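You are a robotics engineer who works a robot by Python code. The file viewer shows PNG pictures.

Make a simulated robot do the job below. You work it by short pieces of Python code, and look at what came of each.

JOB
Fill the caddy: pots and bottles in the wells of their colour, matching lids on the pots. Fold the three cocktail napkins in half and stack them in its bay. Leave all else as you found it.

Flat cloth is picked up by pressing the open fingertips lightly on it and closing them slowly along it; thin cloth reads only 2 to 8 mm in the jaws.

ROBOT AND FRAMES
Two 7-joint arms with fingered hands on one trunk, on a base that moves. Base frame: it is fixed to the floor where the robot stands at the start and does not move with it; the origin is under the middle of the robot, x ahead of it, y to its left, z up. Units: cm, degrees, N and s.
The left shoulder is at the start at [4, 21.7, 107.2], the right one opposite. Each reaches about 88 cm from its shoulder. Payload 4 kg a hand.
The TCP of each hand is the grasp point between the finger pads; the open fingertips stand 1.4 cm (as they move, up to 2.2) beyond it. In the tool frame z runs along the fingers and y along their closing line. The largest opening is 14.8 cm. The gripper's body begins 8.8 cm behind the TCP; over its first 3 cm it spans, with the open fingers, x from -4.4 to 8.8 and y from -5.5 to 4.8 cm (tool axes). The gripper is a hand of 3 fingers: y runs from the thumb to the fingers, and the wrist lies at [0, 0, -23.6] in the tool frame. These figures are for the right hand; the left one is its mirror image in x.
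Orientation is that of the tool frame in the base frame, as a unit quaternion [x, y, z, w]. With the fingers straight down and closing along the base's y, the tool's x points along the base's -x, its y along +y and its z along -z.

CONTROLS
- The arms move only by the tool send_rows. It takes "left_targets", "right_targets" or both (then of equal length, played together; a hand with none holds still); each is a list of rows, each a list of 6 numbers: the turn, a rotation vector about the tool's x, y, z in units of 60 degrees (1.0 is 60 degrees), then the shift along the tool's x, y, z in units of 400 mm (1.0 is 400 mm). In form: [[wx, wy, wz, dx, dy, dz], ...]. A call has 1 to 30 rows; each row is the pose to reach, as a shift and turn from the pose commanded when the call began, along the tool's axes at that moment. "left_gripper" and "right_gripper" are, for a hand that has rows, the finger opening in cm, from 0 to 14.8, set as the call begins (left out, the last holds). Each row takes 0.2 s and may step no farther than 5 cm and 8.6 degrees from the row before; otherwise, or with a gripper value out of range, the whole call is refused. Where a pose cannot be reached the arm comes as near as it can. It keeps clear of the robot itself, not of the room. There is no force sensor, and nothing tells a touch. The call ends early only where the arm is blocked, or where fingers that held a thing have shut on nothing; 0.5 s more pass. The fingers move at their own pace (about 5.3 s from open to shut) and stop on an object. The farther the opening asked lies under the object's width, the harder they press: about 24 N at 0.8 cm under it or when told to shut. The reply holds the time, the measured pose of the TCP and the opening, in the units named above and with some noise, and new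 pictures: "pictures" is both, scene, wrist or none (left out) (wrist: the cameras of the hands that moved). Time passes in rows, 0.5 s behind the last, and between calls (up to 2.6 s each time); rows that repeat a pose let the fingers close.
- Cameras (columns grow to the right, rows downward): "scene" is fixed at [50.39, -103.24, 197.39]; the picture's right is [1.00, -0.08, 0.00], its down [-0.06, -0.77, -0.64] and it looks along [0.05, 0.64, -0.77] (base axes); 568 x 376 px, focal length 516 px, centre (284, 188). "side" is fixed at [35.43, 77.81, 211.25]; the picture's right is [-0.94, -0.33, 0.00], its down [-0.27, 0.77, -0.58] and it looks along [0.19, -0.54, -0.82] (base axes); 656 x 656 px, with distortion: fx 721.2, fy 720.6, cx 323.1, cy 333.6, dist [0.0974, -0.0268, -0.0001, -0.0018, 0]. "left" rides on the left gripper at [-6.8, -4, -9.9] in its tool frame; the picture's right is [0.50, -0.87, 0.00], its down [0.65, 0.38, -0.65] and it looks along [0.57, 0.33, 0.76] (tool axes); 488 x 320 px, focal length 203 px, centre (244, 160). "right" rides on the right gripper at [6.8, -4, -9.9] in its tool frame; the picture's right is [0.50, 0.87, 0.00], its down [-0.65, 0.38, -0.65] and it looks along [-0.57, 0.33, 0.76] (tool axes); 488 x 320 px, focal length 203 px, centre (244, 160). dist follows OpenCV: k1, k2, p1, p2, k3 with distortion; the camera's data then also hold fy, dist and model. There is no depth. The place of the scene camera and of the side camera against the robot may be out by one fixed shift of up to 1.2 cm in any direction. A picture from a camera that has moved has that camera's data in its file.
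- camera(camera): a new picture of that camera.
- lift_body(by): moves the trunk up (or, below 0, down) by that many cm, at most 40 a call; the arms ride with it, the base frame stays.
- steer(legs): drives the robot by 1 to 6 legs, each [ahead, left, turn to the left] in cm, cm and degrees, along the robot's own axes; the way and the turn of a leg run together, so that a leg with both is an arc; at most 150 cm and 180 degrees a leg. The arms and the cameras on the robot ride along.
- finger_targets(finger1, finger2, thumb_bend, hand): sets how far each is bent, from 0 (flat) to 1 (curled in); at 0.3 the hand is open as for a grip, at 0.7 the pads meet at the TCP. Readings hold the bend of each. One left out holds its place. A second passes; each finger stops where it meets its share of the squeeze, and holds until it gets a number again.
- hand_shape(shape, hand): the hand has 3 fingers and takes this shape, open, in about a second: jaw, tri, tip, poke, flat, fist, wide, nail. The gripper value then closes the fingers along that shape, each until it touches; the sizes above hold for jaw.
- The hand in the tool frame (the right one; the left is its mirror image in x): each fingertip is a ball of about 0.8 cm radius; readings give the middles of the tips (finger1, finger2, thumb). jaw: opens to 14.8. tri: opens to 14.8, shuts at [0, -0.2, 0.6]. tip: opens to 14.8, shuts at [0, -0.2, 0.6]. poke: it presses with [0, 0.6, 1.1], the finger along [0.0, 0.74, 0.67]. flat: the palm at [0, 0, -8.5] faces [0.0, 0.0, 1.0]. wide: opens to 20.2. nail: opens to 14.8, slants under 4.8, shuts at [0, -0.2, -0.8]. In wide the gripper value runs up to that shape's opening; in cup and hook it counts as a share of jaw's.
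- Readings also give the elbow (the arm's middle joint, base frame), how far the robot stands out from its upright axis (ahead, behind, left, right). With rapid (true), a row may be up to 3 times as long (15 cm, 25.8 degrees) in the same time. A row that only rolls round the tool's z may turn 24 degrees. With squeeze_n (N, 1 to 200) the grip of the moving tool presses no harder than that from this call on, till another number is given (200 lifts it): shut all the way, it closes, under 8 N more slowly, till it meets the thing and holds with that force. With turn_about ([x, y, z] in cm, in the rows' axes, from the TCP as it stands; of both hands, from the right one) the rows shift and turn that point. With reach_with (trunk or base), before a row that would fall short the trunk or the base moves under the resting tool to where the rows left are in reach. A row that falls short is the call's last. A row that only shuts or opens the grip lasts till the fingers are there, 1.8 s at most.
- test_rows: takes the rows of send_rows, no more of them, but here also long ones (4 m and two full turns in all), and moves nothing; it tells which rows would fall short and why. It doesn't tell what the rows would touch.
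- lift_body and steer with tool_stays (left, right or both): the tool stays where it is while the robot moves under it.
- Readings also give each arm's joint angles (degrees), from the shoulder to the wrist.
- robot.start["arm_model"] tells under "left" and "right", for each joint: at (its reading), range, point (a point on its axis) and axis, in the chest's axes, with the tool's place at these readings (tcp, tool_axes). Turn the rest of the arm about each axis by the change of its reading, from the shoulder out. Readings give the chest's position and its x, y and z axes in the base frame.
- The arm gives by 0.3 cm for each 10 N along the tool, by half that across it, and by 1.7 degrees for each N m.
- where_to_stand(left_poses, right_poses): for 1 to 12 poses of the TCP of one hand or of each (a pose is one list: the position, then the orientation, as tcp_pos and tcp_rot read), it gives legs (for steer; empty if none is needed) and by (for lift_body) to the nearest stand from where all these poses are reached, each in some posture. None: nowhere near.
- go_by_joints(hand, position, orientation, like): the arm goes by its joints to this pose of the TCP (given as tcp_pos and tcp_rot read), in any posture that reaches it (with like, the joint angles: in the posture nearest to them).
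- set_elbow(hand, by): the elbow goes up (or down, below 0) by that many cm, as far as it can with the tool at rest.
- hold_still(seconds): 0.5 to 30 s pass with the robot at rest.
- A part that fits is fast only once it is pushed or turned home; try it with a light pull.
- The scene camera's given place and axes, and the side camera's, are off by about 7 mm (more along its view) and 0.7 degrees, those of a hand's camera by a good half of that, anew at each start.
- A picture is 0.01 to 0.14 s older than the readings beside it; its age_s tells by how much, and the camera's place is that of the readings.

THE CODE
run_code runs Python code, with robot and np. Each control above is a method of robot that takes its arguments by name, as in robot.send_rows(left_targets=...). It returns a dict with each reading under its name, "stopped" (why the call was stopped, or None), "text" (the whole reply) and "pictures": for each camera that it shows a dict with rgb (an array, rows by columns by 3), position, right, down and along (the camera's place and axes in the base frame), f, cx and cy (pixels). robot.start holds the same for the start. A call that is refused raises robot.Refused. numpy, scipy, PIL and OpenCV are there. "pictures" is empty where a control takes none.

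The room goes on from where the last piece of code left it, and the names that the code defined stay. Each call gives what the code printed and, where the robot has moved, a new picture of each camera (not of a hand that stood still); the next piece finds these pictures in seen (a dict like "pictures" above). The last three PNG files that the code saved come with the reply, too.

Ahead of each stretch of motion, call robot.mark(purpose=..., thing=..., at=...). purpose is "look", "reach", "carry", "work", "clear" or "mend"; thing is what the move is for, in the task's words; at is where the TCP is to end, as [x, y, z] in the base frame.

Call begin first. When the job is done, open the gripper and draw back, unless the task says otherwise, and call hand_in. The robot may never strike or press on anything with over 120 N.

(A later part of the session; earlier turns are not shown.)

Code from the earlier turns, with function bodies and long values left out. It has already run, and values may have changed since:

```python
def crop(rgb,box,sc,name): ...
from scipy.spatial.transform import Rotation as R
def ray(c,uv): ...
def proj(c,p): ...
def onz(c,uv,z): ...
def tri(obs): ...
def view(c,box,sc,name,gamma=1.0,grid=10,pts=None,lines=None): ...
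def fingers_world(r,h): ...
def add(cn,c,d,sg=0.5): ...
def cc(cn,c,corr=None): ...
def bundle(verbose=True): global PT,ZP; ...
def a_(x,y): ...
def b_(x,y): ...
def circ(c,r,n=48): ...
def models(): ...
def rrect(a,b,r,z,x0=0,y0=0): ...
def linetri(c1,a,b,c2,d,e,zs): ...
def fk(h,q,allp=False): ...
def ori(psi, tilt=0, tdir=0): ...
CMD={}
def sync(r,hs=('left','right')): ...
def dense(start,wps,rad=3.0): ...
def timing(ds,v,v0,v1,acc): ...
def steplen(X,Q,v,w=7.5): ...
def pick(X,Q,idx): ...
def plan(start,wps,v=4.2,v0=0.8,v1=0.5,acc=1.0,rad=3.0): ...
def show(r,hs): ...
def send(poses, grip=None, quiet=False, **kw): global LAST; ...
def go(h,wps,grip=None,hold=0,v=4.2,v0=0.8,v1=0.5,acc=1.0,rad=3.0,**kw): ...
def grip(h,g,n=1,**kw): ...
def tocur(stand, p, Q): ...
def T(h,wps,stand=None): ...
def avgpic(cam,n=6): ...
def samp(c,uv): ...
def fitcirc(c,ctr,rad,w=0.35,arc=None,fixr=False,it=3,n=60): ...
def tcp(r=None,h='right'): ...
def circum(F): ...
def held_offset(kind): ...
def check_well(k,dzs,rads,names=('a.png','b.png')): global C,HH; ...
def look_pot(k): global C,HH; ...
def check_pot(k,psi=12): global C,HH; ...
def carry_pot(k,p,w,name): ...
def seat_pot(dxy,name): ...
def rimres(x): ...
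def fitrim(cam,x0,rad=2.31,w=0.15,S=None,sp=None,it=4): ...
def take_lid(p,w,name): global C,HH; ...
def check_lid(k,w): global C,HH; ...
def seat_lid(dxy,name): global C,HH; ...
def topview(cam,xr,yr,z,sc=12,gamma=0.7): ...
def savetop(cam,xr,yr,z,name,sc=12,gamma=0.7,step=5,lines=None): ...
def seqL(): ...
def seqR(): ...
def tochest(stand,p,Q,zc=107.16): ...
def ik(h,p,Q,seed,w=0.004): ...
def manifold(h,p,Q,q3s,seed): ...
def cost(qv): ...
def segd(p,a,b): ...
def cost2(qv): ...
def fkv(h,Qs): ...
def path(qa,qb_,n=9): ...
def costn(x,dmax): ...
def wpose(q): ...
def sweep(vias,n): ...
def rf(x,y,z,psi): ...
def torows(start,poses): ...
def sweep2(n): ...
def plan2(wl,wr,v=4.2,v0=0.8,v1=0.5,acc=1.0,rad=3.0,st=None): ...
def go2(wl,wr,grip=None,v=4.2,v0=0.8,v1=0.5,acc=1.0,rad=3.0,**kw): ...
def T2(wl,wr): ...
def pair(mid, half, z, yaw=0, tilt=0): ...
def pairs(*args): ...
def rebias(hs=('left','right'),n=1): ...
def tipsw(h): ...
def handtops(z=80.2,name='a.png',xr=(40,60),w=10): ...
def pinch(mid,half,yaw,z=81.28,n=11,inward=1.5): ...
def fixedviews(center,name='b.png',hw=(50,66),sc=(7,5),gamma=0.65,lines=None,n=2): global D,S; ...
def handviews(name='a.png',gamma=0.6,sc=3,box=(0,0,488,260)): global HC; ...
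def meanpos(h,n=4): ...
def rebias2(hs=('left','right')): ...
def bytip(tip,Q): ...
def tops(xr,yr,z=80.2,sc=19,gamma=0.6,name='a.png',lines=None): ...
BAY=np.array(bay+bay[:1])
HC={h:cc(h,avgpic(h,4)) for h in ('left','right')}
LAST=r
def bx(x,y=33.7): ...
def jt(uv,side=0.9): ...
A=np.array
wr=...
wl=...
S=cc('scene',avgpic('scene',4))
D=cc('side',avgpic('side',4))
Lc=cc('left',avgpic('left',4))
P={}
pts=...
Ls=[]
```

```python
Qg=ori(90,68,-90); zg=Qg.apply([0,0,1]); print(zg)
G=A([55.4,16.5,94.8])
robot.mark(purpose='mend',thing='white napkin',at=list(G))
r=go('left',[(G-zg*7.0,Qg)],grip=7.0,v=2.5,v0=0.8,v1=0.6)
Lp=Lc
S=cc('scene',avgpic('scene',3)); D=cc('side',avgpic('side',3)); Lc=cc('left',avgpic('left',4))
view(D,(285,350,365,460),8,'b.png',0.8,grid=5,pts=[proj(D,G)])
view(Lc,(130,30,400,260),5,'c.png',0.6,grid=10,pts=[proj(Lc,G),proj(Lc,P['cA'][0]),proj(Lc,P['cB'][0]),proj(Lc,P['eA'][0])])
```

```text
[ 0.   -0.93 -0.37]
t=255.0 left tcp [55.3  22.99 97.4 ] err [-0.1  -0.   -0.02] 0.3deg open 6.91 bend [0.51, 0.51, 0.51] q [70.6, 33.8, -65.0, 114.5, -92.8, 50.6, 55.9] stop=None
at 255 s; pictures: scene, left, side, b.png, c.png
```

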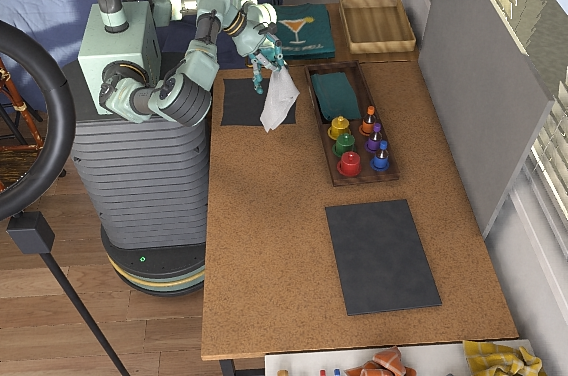

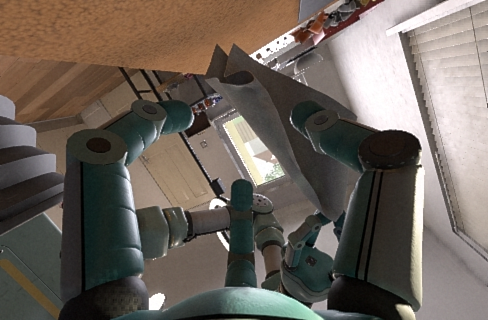

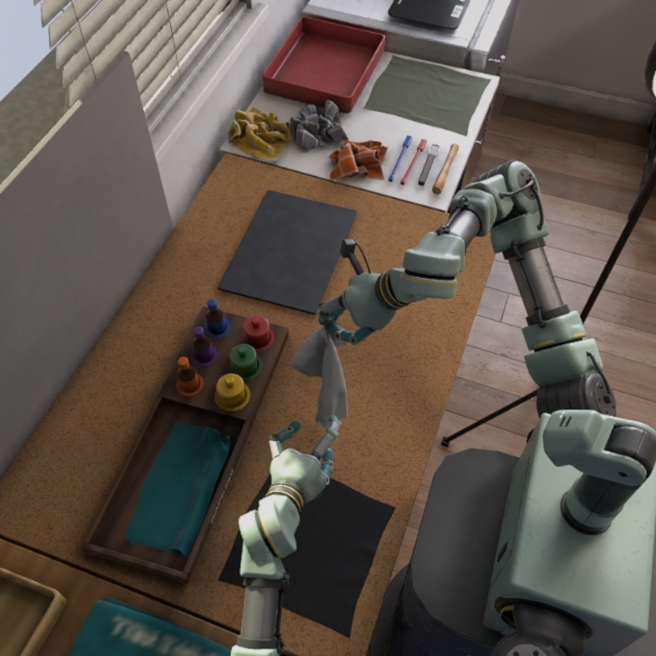

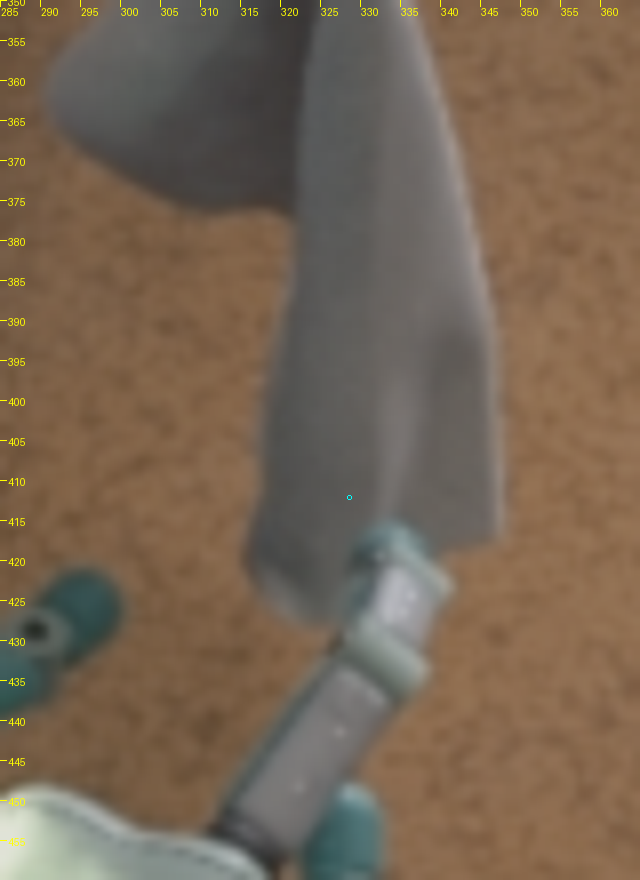

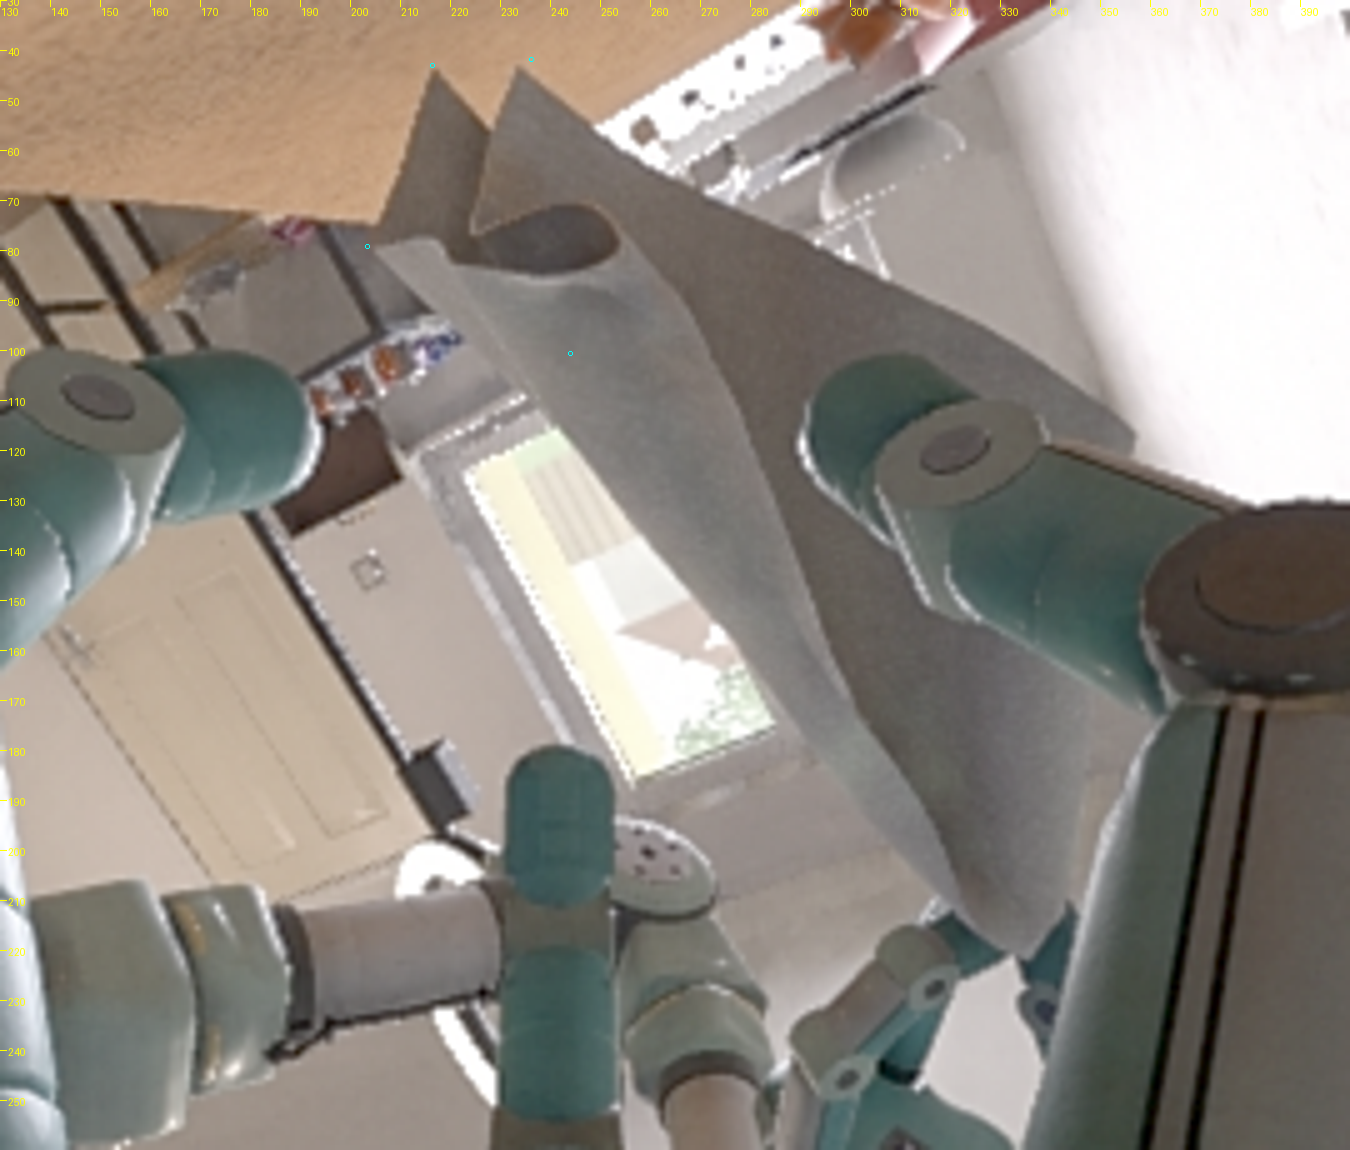

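```python
pp=[('cA',(237,84),(217,43)),('eA',(228,106),(204,78.5)),('k1',(235,106),(218,78)),('k2',(236,108.7),(220.5,82.5)),('fr',(246,110),(239,85.3)),('rt',(255.5,105),(254,79)),('bk',(251,101.8),(244,70.7)),('nk',(241.5,104.5),(224.3,76)),('cB',(249.3,84),(234,43))]
X=[]
for n,a,b in pp:
    p,e=tri([(Lp,A(a,float)),(Lc,A(b,float))]); X.append(p); print(n,p,e)
X=A(X); print(np.cumsum(np.linalg.norm(np.diff(X,axis=0),axis=1)))
print(proj(D,X))
```

```text
cA [54.27 10.34 87.92] [array([-0.1,  0. ]), array([ 0.1, -0. ])]
eA [52.44 14.74 91.14] [array([ 0. , -0.2]), array([-0. ,  0.4])]
k1 [49.23 -1.2  89.29] [array([ 0.1, -0.3]), array([-0.1,  0.5])]
k2 [ 41.81 -28.24  86.42] [array([0., 0.]), array([-0., -0.])]
fr [58.48 30.88 94.66] [array([ 0.3, -0.9]), array([-1.1,  3.7])]
rt [58.08 24.5  94.12] [array([-0.1,  0.9]), array([ 0.3, -2. ])]
bk [57.47 22.53 93.33] [array([0.2, 0.4]), array([-0.4, -0.9])]
nk [56.26 22.32 93.02] [array([-0.1,  0.2]), array([ 0.1, -0.4])]
cB [55.89  9.04 88.63] [array([-0.8,  0. ]), array([ 1.2, -0.1])]
[  5.76  22.12  50.31 112.28 118.69 120.9  122.17 136.16]
[[344.02 404.7 ]
 [346.48 418.44]
 [385.93 361.2 ]
 [451.29 281.16]
 [284.81 476.81]
 [299.87 447.06]
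 [306.92 440.62]
 [313.64 442.4 ]
 [338.37 395.05]]
at 255 s; pictures: none, as the robot has not moved
```

```python
G=A([55.6,16.5,95.0])
r=go('left',[(G,Qg)],v=2.0,v0=0.8,v1=0.4)
S=cc('scene',avgpic('scene',2)); D=cc('side',avgpic('side',3)); Lc=cc('left',avgpic('left',3))
view(D,(285,350,365,460),8,'b.png',0.8,grid=5,pts=[proj(D,G)])
view(Lc,(100,0,400,260),4,'c.png',0.6,grid=10,pts=[proj(Lc,G+zg*0.6)])
print(tipsw('left'))
```

```text
t=257.2 left tcp [55.54 16.49 95.01] err [-0.06 -0.01  0.01] 0.2deg open 6.91 bend [0.51, 0.51, 0.51] q [70.1, 24.5, -69.2, 110.2, -102.0, 47.0, 63.3] stop=None
[[53.5  17.3  91.33]
 [53.41 14.5  98.26]
 [59.76 15.97 94.78]]
at 257 s; pictures: scene, left, side, b.png, c.png
```

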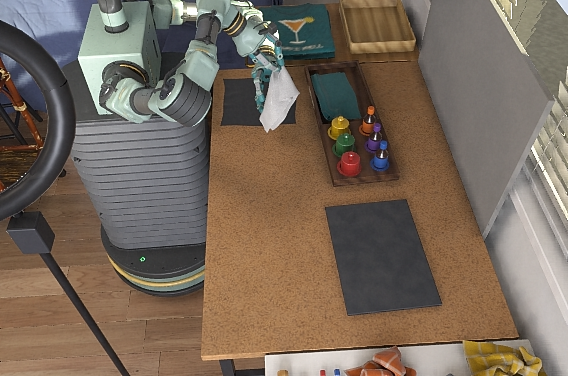

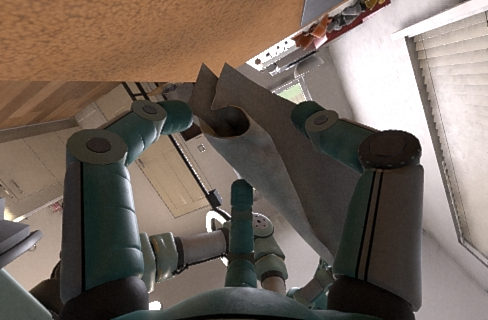

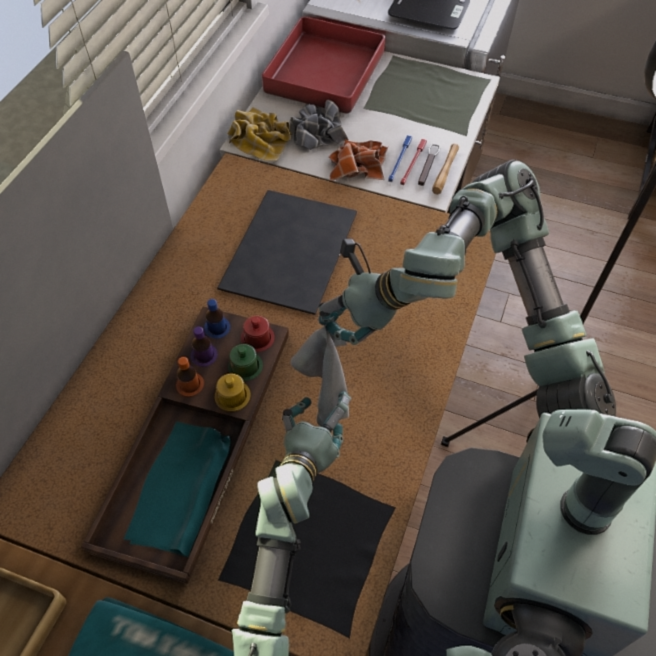

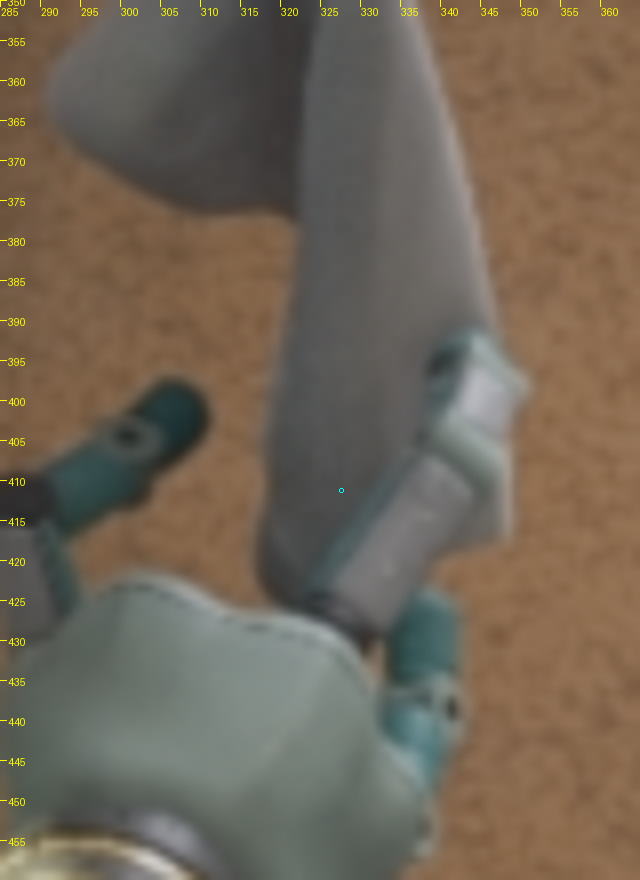

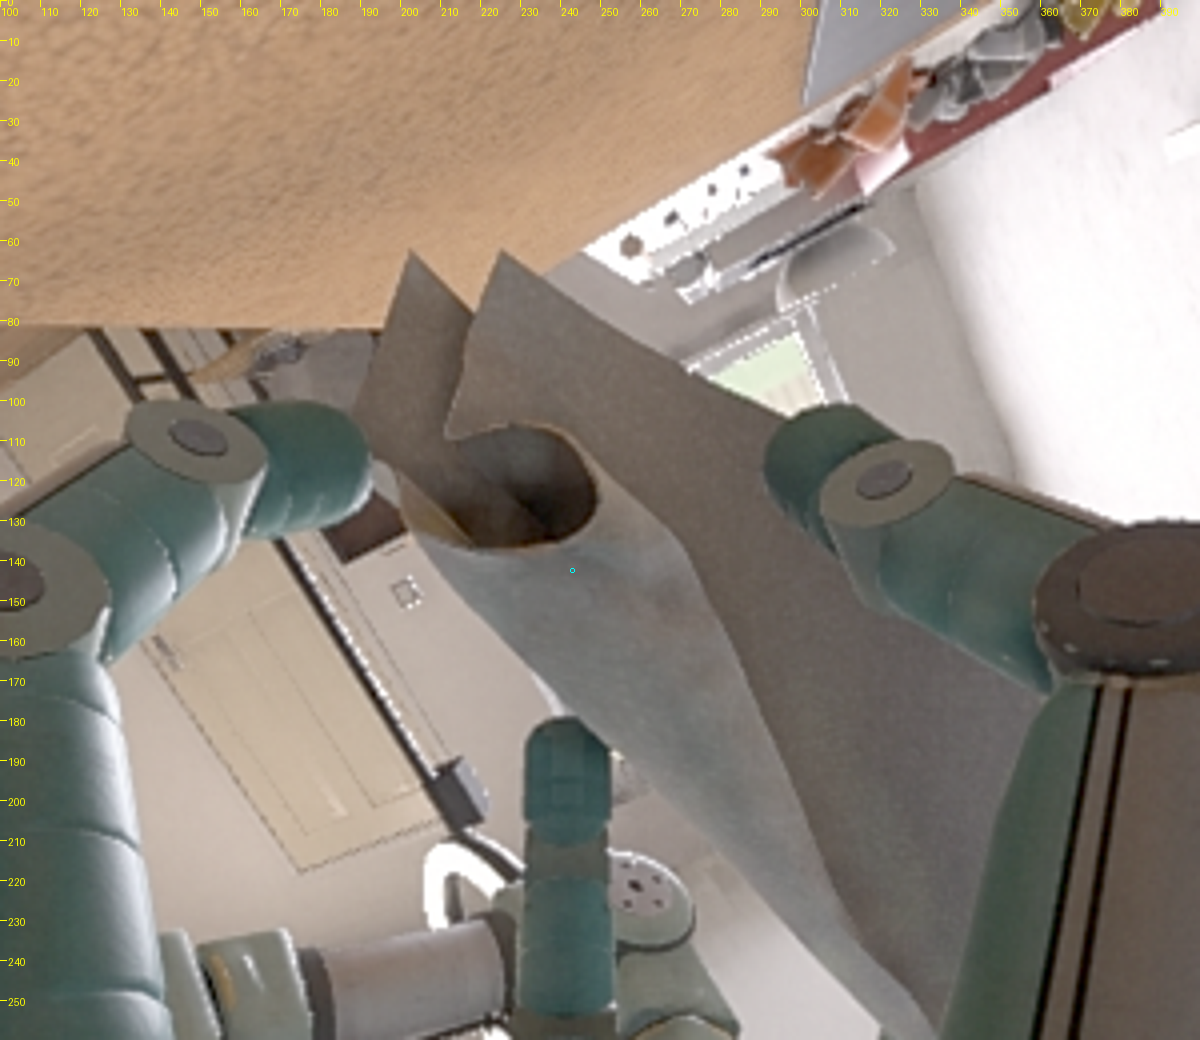

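```python
Lq=cc('left',seen['left']) if False else None
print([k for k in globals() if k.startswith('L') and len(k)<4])
# previous hand view: same turn, 7 cm back along the fingers
Lprev={k:(v.copy() if hasattr(v,'copy') else v) for k,v in Lc.items()}
print(Lprev.keys())
```

```text
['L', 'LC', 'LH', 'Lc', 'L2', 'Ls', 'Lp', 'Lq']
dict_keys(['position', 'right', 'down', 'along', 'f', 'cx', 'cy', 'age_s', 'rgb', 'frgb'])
at 257 s; pictures: none, as the robot has not moved
```

```python
Lprev['position']=A(Lc['position'])+(A([55.3,22.99,97.4])-A([55.54,16.49,95.01]))
pp=[('cA',(217,43),(203,62.5)),('k2',(220.5,82.5),(202,127)),('fr',(239,85.3),(228,137)),('rt',(254,79),(249.5,122)),('bk',(244,70.7),(231,106)),('nk',(224.3,76),(211,109)),('cB',(234,43),(225.5,62.5))]
for n,a,b in pp:
    p,e=tri([(Lprev,A(a,float)),(Lc,A(b,float))]); print(n,p,e,'tool',np.round(Qg.inv().apply(p-G),2))
```

```text
cA [54.89 13.17 88.72] [array([-0., -0.]), array([0., 0.])] tool [-4.58  0.71  5.44]
k2 [54.72 18.3  92.66] [array([-0.5, -0.2]), array([0.7, 0.3])] tool [-2.84  0.88 -0.79]
fr [56.15 19.33 93.64] [array([-0.6, -0.2]), array([1. , 0.2])] tool [-2.32 -0.55 -2.12]
rt [57.09 17.68 93.64] [array([-1.2, -0.1]), array([1.9, 0.2])] tool [-1.7  -1.49 -0.59]
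bk [56.55 17.31 92.55] [array([-2.5, -1.1]), array([3.8, 1.5])] tool [-2.57 -0.95  0.17]
nk [54.49 15.16 91.92] [array([-0.4, -0.2]), array([0.6, 0.3])] tool [-2.35  1.11  2.39]
cB [56.36 13.12 89.54] [array([-0.2, -0.1]), array([0.3, 0.2])] tool [-3.8  -0.76  5.18]
at 257 s; pictures: none, as the robot has not moved
```

```python
r=send({'left':[CMD['left']]*13},{'left':0},squeeze_n=24)
print(LAST['left_fingertips'])
fixedviews((57,13,100),hw=(50,66),sc=(7,5),gamma=0.9); Lc=cc('left',avgpic('left',3))
view(Lc,(100,0,400,260),4,'c.png',0.6,grid=10)
```

```text
t=262.8 left tcp [55.53 16.52 95.03] err [-0.07  0.02  0.03] 0.2deg open 0.0 bend [0.72, 0.69, 0.7] q [70.1, 24.6, -69.2, 110.3, -102.0, 47.0, 63.3] stop=None
[[0.11, 0.83, 0.6], [1.0, 0.56, 0.62], [0.04, -0.65, 0.7]]
at 263 s; pictures: scene, left, side, b.png, c.png
```

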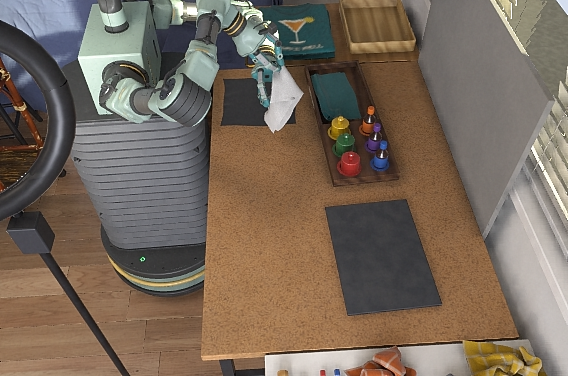

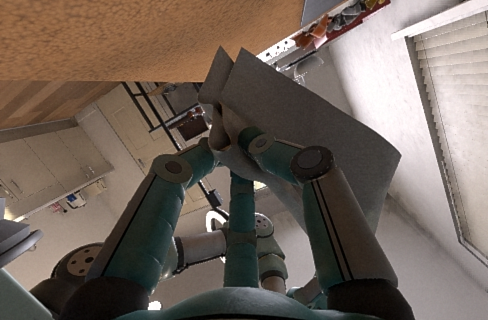

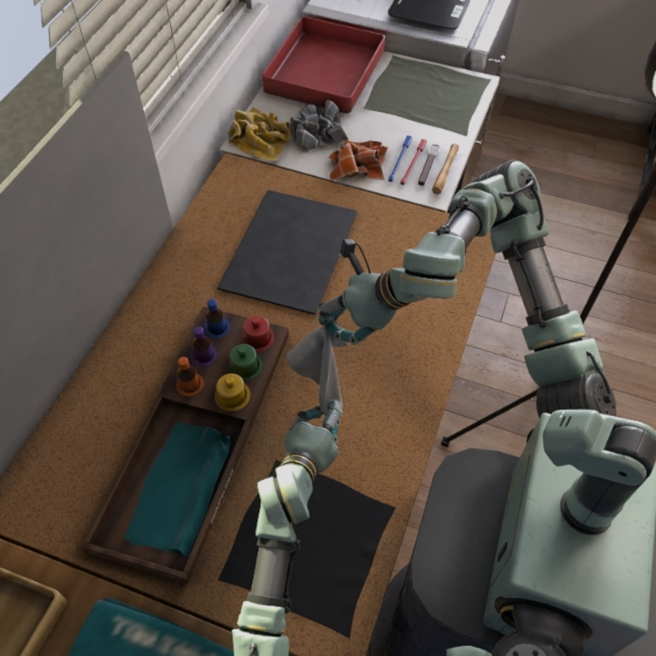

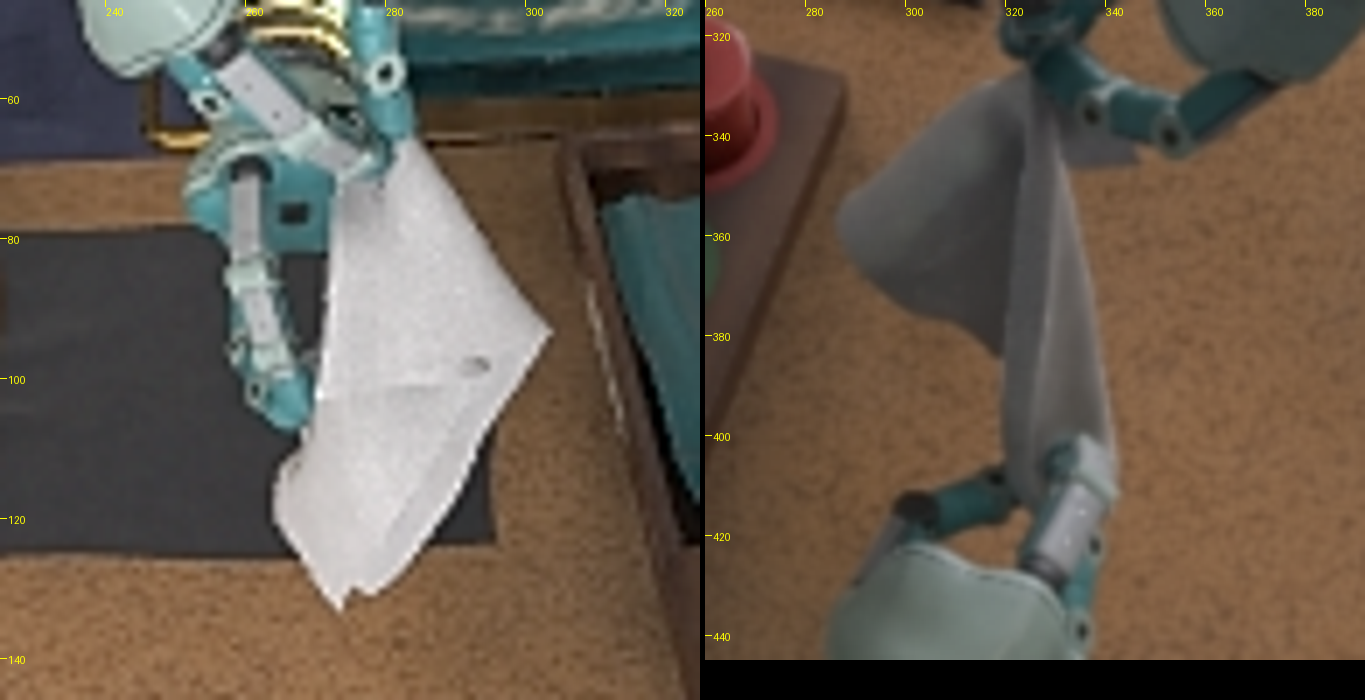

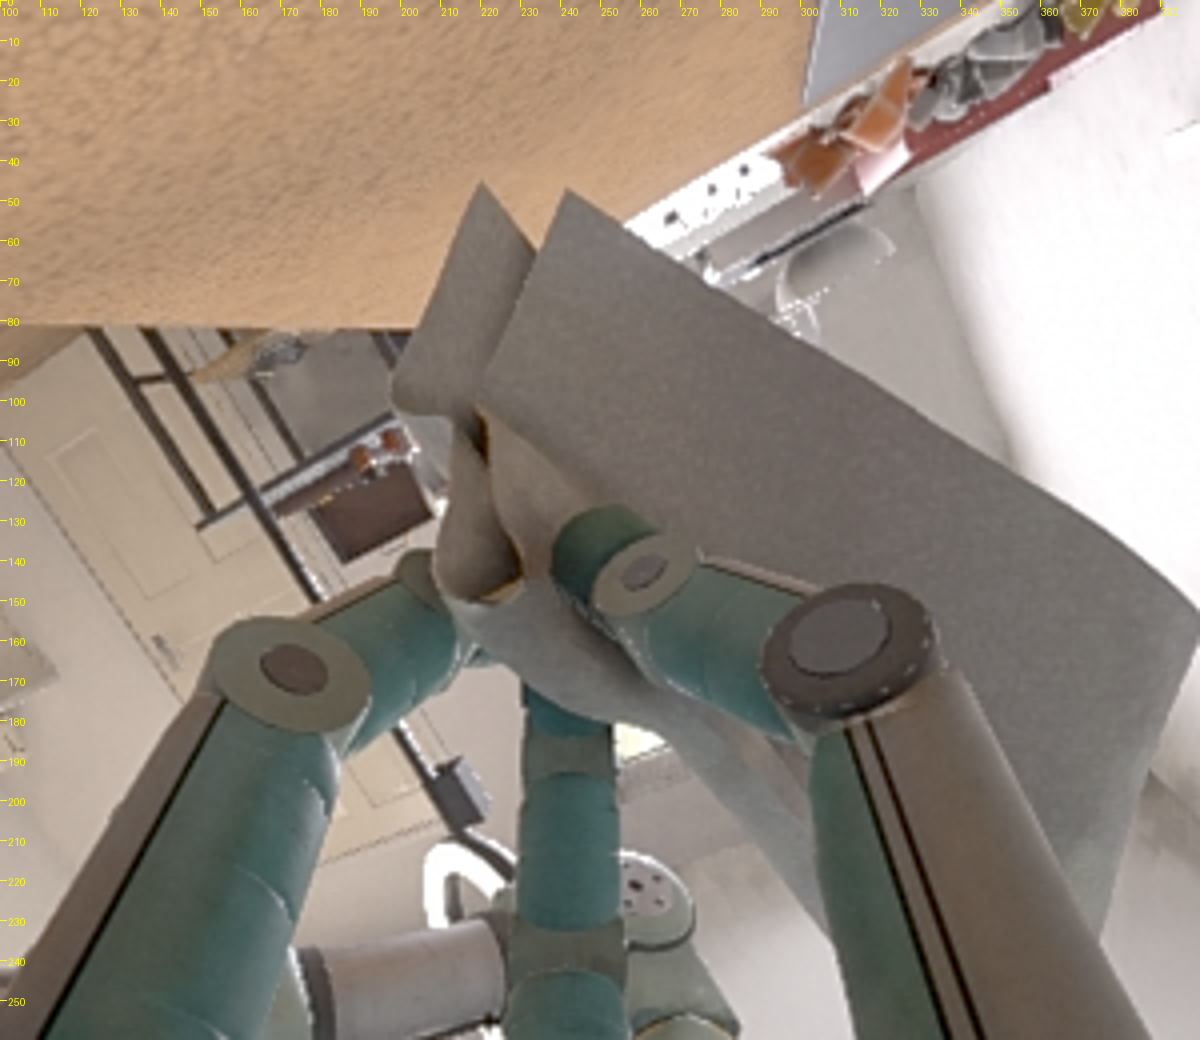

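```python
def pairW(mid,half,z,yaw=0,tilt=0):
    a,b=pair(mid,half,z,yaw,tilt); return (a[0],ori(90+yaw,tilt,yaw)),b
def pairsW(*args):
    L=[pairW(*a) for a in args]; return [a for a,b in L],[b for a,b in L]
wl=[];wr=[]
for mid,th,hf,dx,tl,tf in (((57.5,17,103.3),38,9.85,-0.9,50,5),((59,22,101.8),57,9.9,-0.7,32,11),((61,27,100.3),75,10.0,-0.5,15,18),((63.5,31.5,99),90,10.1,-0.4,0,25)):
    u=A([dx/hf,np.sin(np.radians(th)),-np.cos(np.radians(th))]); u/=np.linalg.norm(u)
    Ql=R.from_rotvec([0,-np.radians(tf),0])*ori(90+2.3*th/90,tl,-90)
    wl.append((A(mid)+hf*u,Ql)); wr.append((A(mid)-hf*u,ori(120+2.3*th/90,40-15*th/90,0)))
print(T2(wl,wr)); print(wl[-1][1].apply([0,0,1]))
ps=plan2(wl,wr,3.0,0.6,0.5,0.6,3.0)
print([round(float(np.linalg.norm((a[0]+a[1].apply([0,0,.6]))-(b[0]+b[1].apply([0,0,.6])))),1) for a,b in zip(ps['left'],ps['right'])])
```

```text
every row is in reach
left fingertips at the last pose, as now bent (base frame): [[62.4, 41.5, 98.1], [62.8, 40.6, 98.3], [63.8, 41.6, 98.7]]
right fingertips at the last pose, as now bent (base frame): [[63.6, 20.8, 98.2], [63.0, 22.0, 98.5], [64.5, 21.7, 98.6]]
[ 0.42  0.   -0.91]
[19.7, 19.5, 19.3, 19.4, 19.2, 19.3, 19.4, 19.5, 19.8, 19.8, 19.9, 20.1, 20.2]
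at 263 s; pictures: scene, side
```

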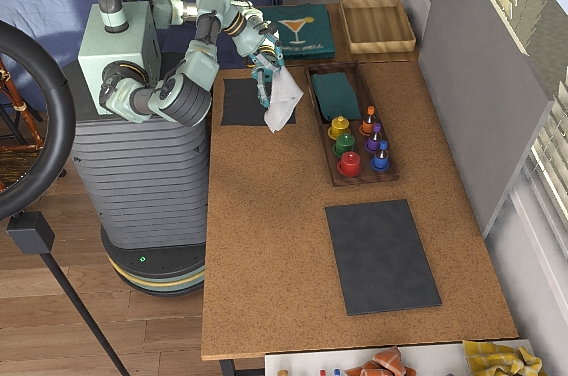

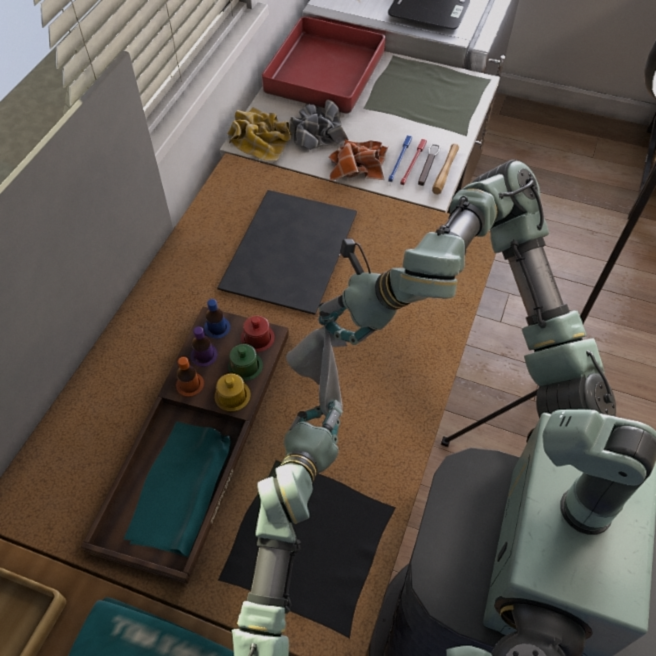

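```python
ps=plan2(wl,wr,2.1,0.5,0.5,0.4,3.0); print(len(ps['left']))
if len(ps['left'])<17:
    from scipy.spatial.transform import Slerp
    def resamp(st,L,n):
        L=[st]+L; t=np.arange(len(L)); s=np.linspace(0,len(L)-1,n+1)[1:]
        X=A([p for p,q in L]); sl=Slerp(t,R.concatenate([q for p,q in L]))
        return [(A([np.interp(x,t,X[:,k]) for k in range(3)]),sl(x)) for x in s]
    ps={h:resamp(CMD[h],ps[h],18) for h in ps}
robot.mark(purpose='carry',thing='white napkin',at=[63.5,31.5,99])
r=send(ps)
fixedviews((64,31,94),hw=(60,70),sc=(6,5),gamma=0.9); handviews(box=(0,40,488,320))
```

```text
16
t=266.9 left tcp [63.01 41.59 99.09] err [-0.09 -0.    0.09] 0.2deg open 0.0 bend [0.72, 0.68, 0.7] q [116.6, 31.7, -99.3, 113.3, -122.4, 98.0, 54.1] stop=None
t=266.9 right tcp [63.81 21.43 98.99] err [-0.09  0.02 -0.01] 0.2deg open 0.22 bend [0.71, 0.71, 0.7] q [112.2, 27.3, -94.1, 110.0, -127.1, 103.5, 18.4] stop=None
at 267 s; pictures: scene, right, left, side, b.png, a.png
```

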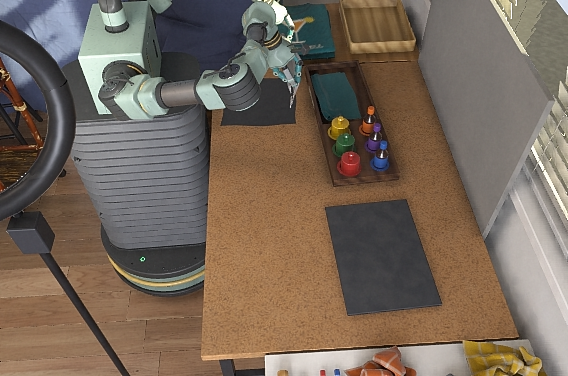

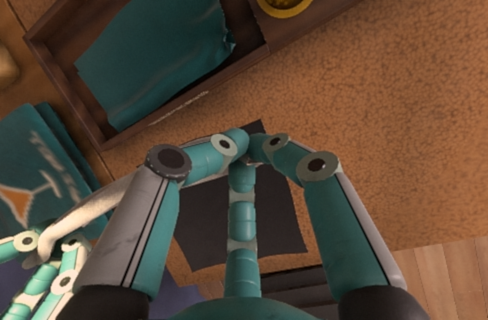

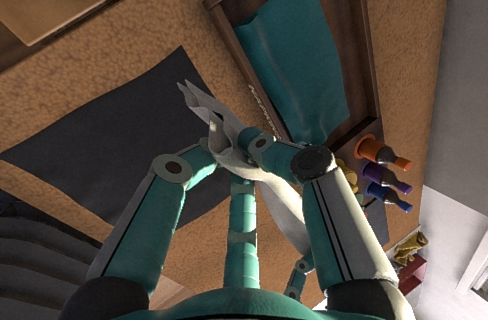

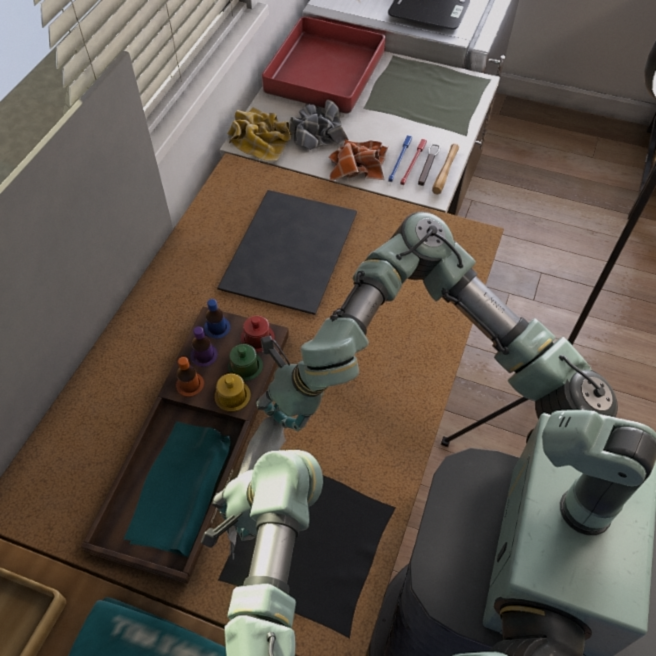

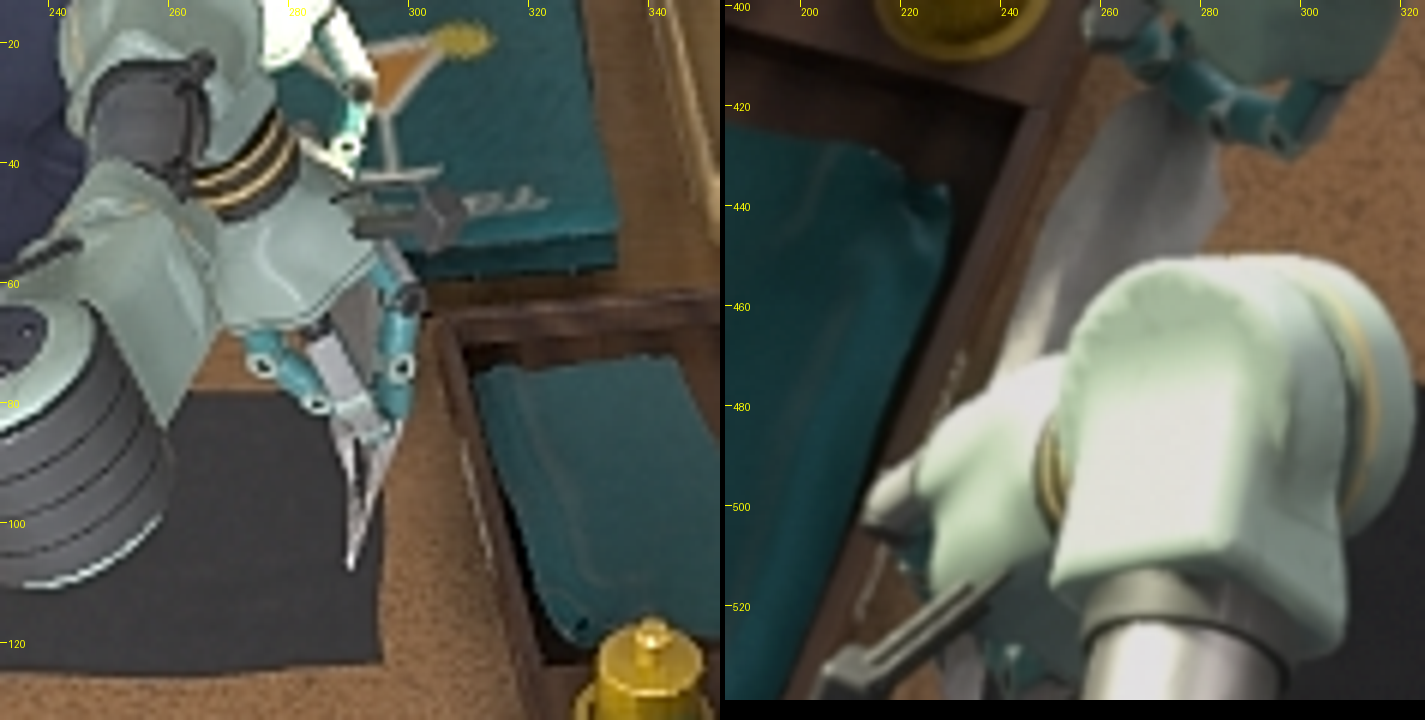

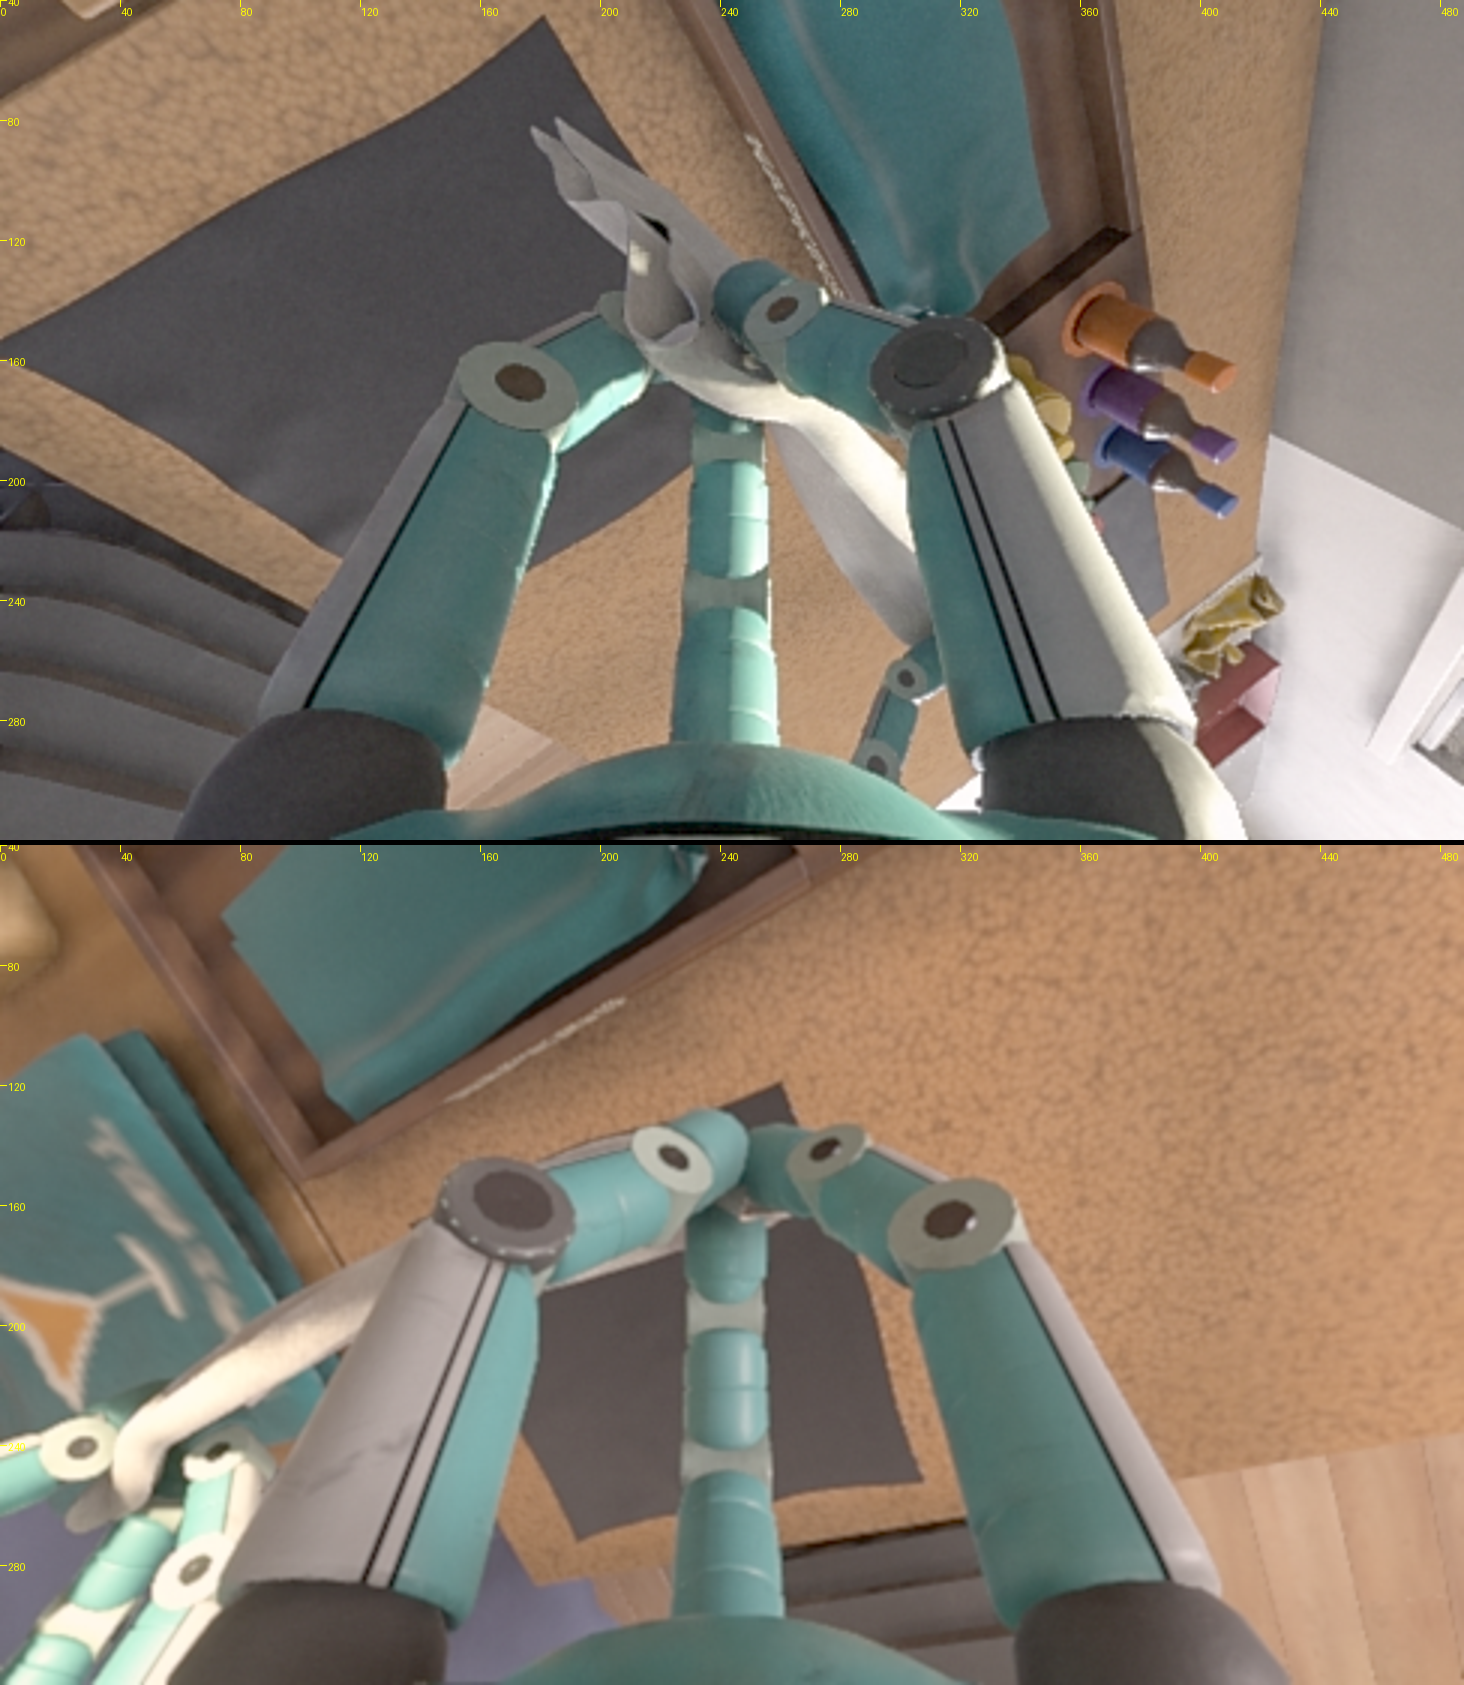

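```python
view(D,(200,500,270,575),10,'b.png',0.6,grid=5)
savetop(HC['right'],(69,92),(16,51),81.45,'c.png',sc=22,gamma=0.6,lines=[BAY])
Lc=HC['left']
for uv in ((177,82),(186,79)):
    for z in (88,89,90,91): 
        p=onz(Lc,A(uv,float),z); print(uv,p,proj(D,p))
for z in (87,88,89,90): print(onz(S,A([290.3,108.]),z),proj(D,onz(S,A([290.3,108.]),z)))
```

```text
(177, 82) [62.28 45.33 88.  ] [234.51 562.26]
(177, 82) [62.27 45.48 89.  ] [233.65 561.24]
(177, 82) [62.26 45.64 90.  ] [232.78 560.21]
(177, 82) [62.24 45.79 91.  ] [231.9  559.17]
(186, 79) [63.17 45.09 88.  ] [230.23 559.16]
(186, 79) [63.12 45.25 89.  ] [229.54 558.27]
(186, 79) [63.07 45.42 90.  ] [228.84 557.36]
(186, 79) [63.01 45.58 91.  ] [228.13 556.44]
[62.36 22.53 87.  ] [283.04 448.2 ]
[62.25 21.4  88.  ] [285.55 440.81]
[62.14 20.26 89.  ] [288.07 433.4 ]
[62.02 19.13 90.  ] [290.6  425.98]
at 267 s; pictures: b.png, c.png
```

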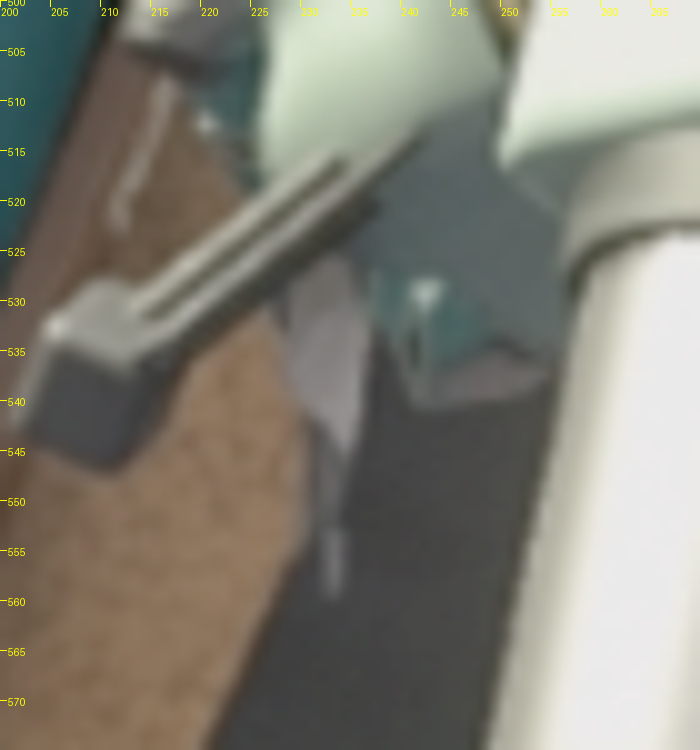

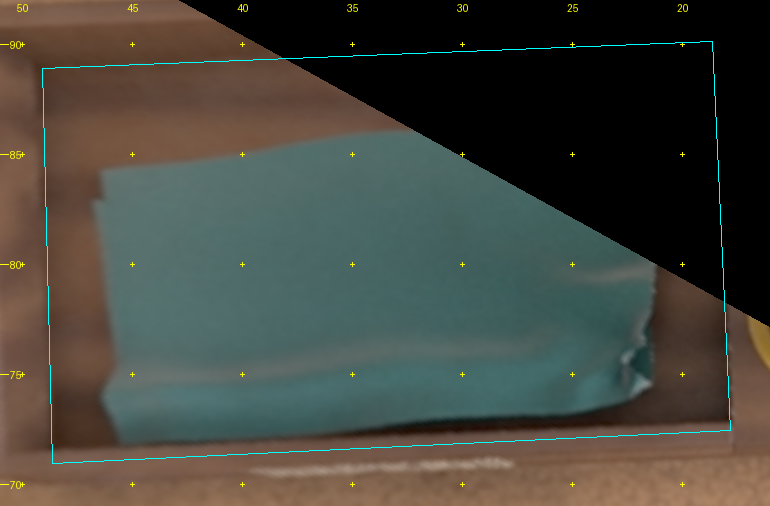

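```python
HW=10.2
wl,wr=pairsW(((82,33.2),HW,98.3,1.0,40),((93.3,33.7),HW,96.3,0,53),((93.3,33.7),HW,93.5,0,54))
print(T2(wl,wr))
robot.mark(purpose='carry',thing='white napkin',at=[93.3,33.7,93.5])
r=go2(wl,wr,v=2.8,v0=0.6,v1=0.5,acc=0.5,rad=3.0)
fixedviews((88,33.5,88),lines=[BAY],gamma=0.9); handviews(box=(0,40,488,320))
```

```text
every row is in reach
left fingertips at the last pose, as now bent (base frame): [[93.2, 43.8, 92.5], [93.4, 42.9, 92.8], [94.1, 43.9, 93.6]]
right fingertips at the last pose, as now bent (base frame): [[93.4, 22.9, 92.7], [92.8, 24.1, 92.7], [94.0, 23.8, 93.5]]
t=271.1 left tcp [93.29 43.97 93.54] err [-0.01  0.07  0.04] 0.2deg open 0.0 bend [0.71, 0.68, 0.7] q [94.6, 17.3, -99.2, 58.8, -142.1, 57.0, 44.6] stop=None
t=271.1 right tcp [93.3 23.6 93.5] err [0.  0.1 0. ] 0.3deg open 0.22 bend [0.71, 0.71, 0.7] q [92.2, 8.0, -94.0, 52.3, -147.8, 62.4, 13.5] stop=None
at 271 s; pictures: scene, right, left, side, b.png, a.png
```

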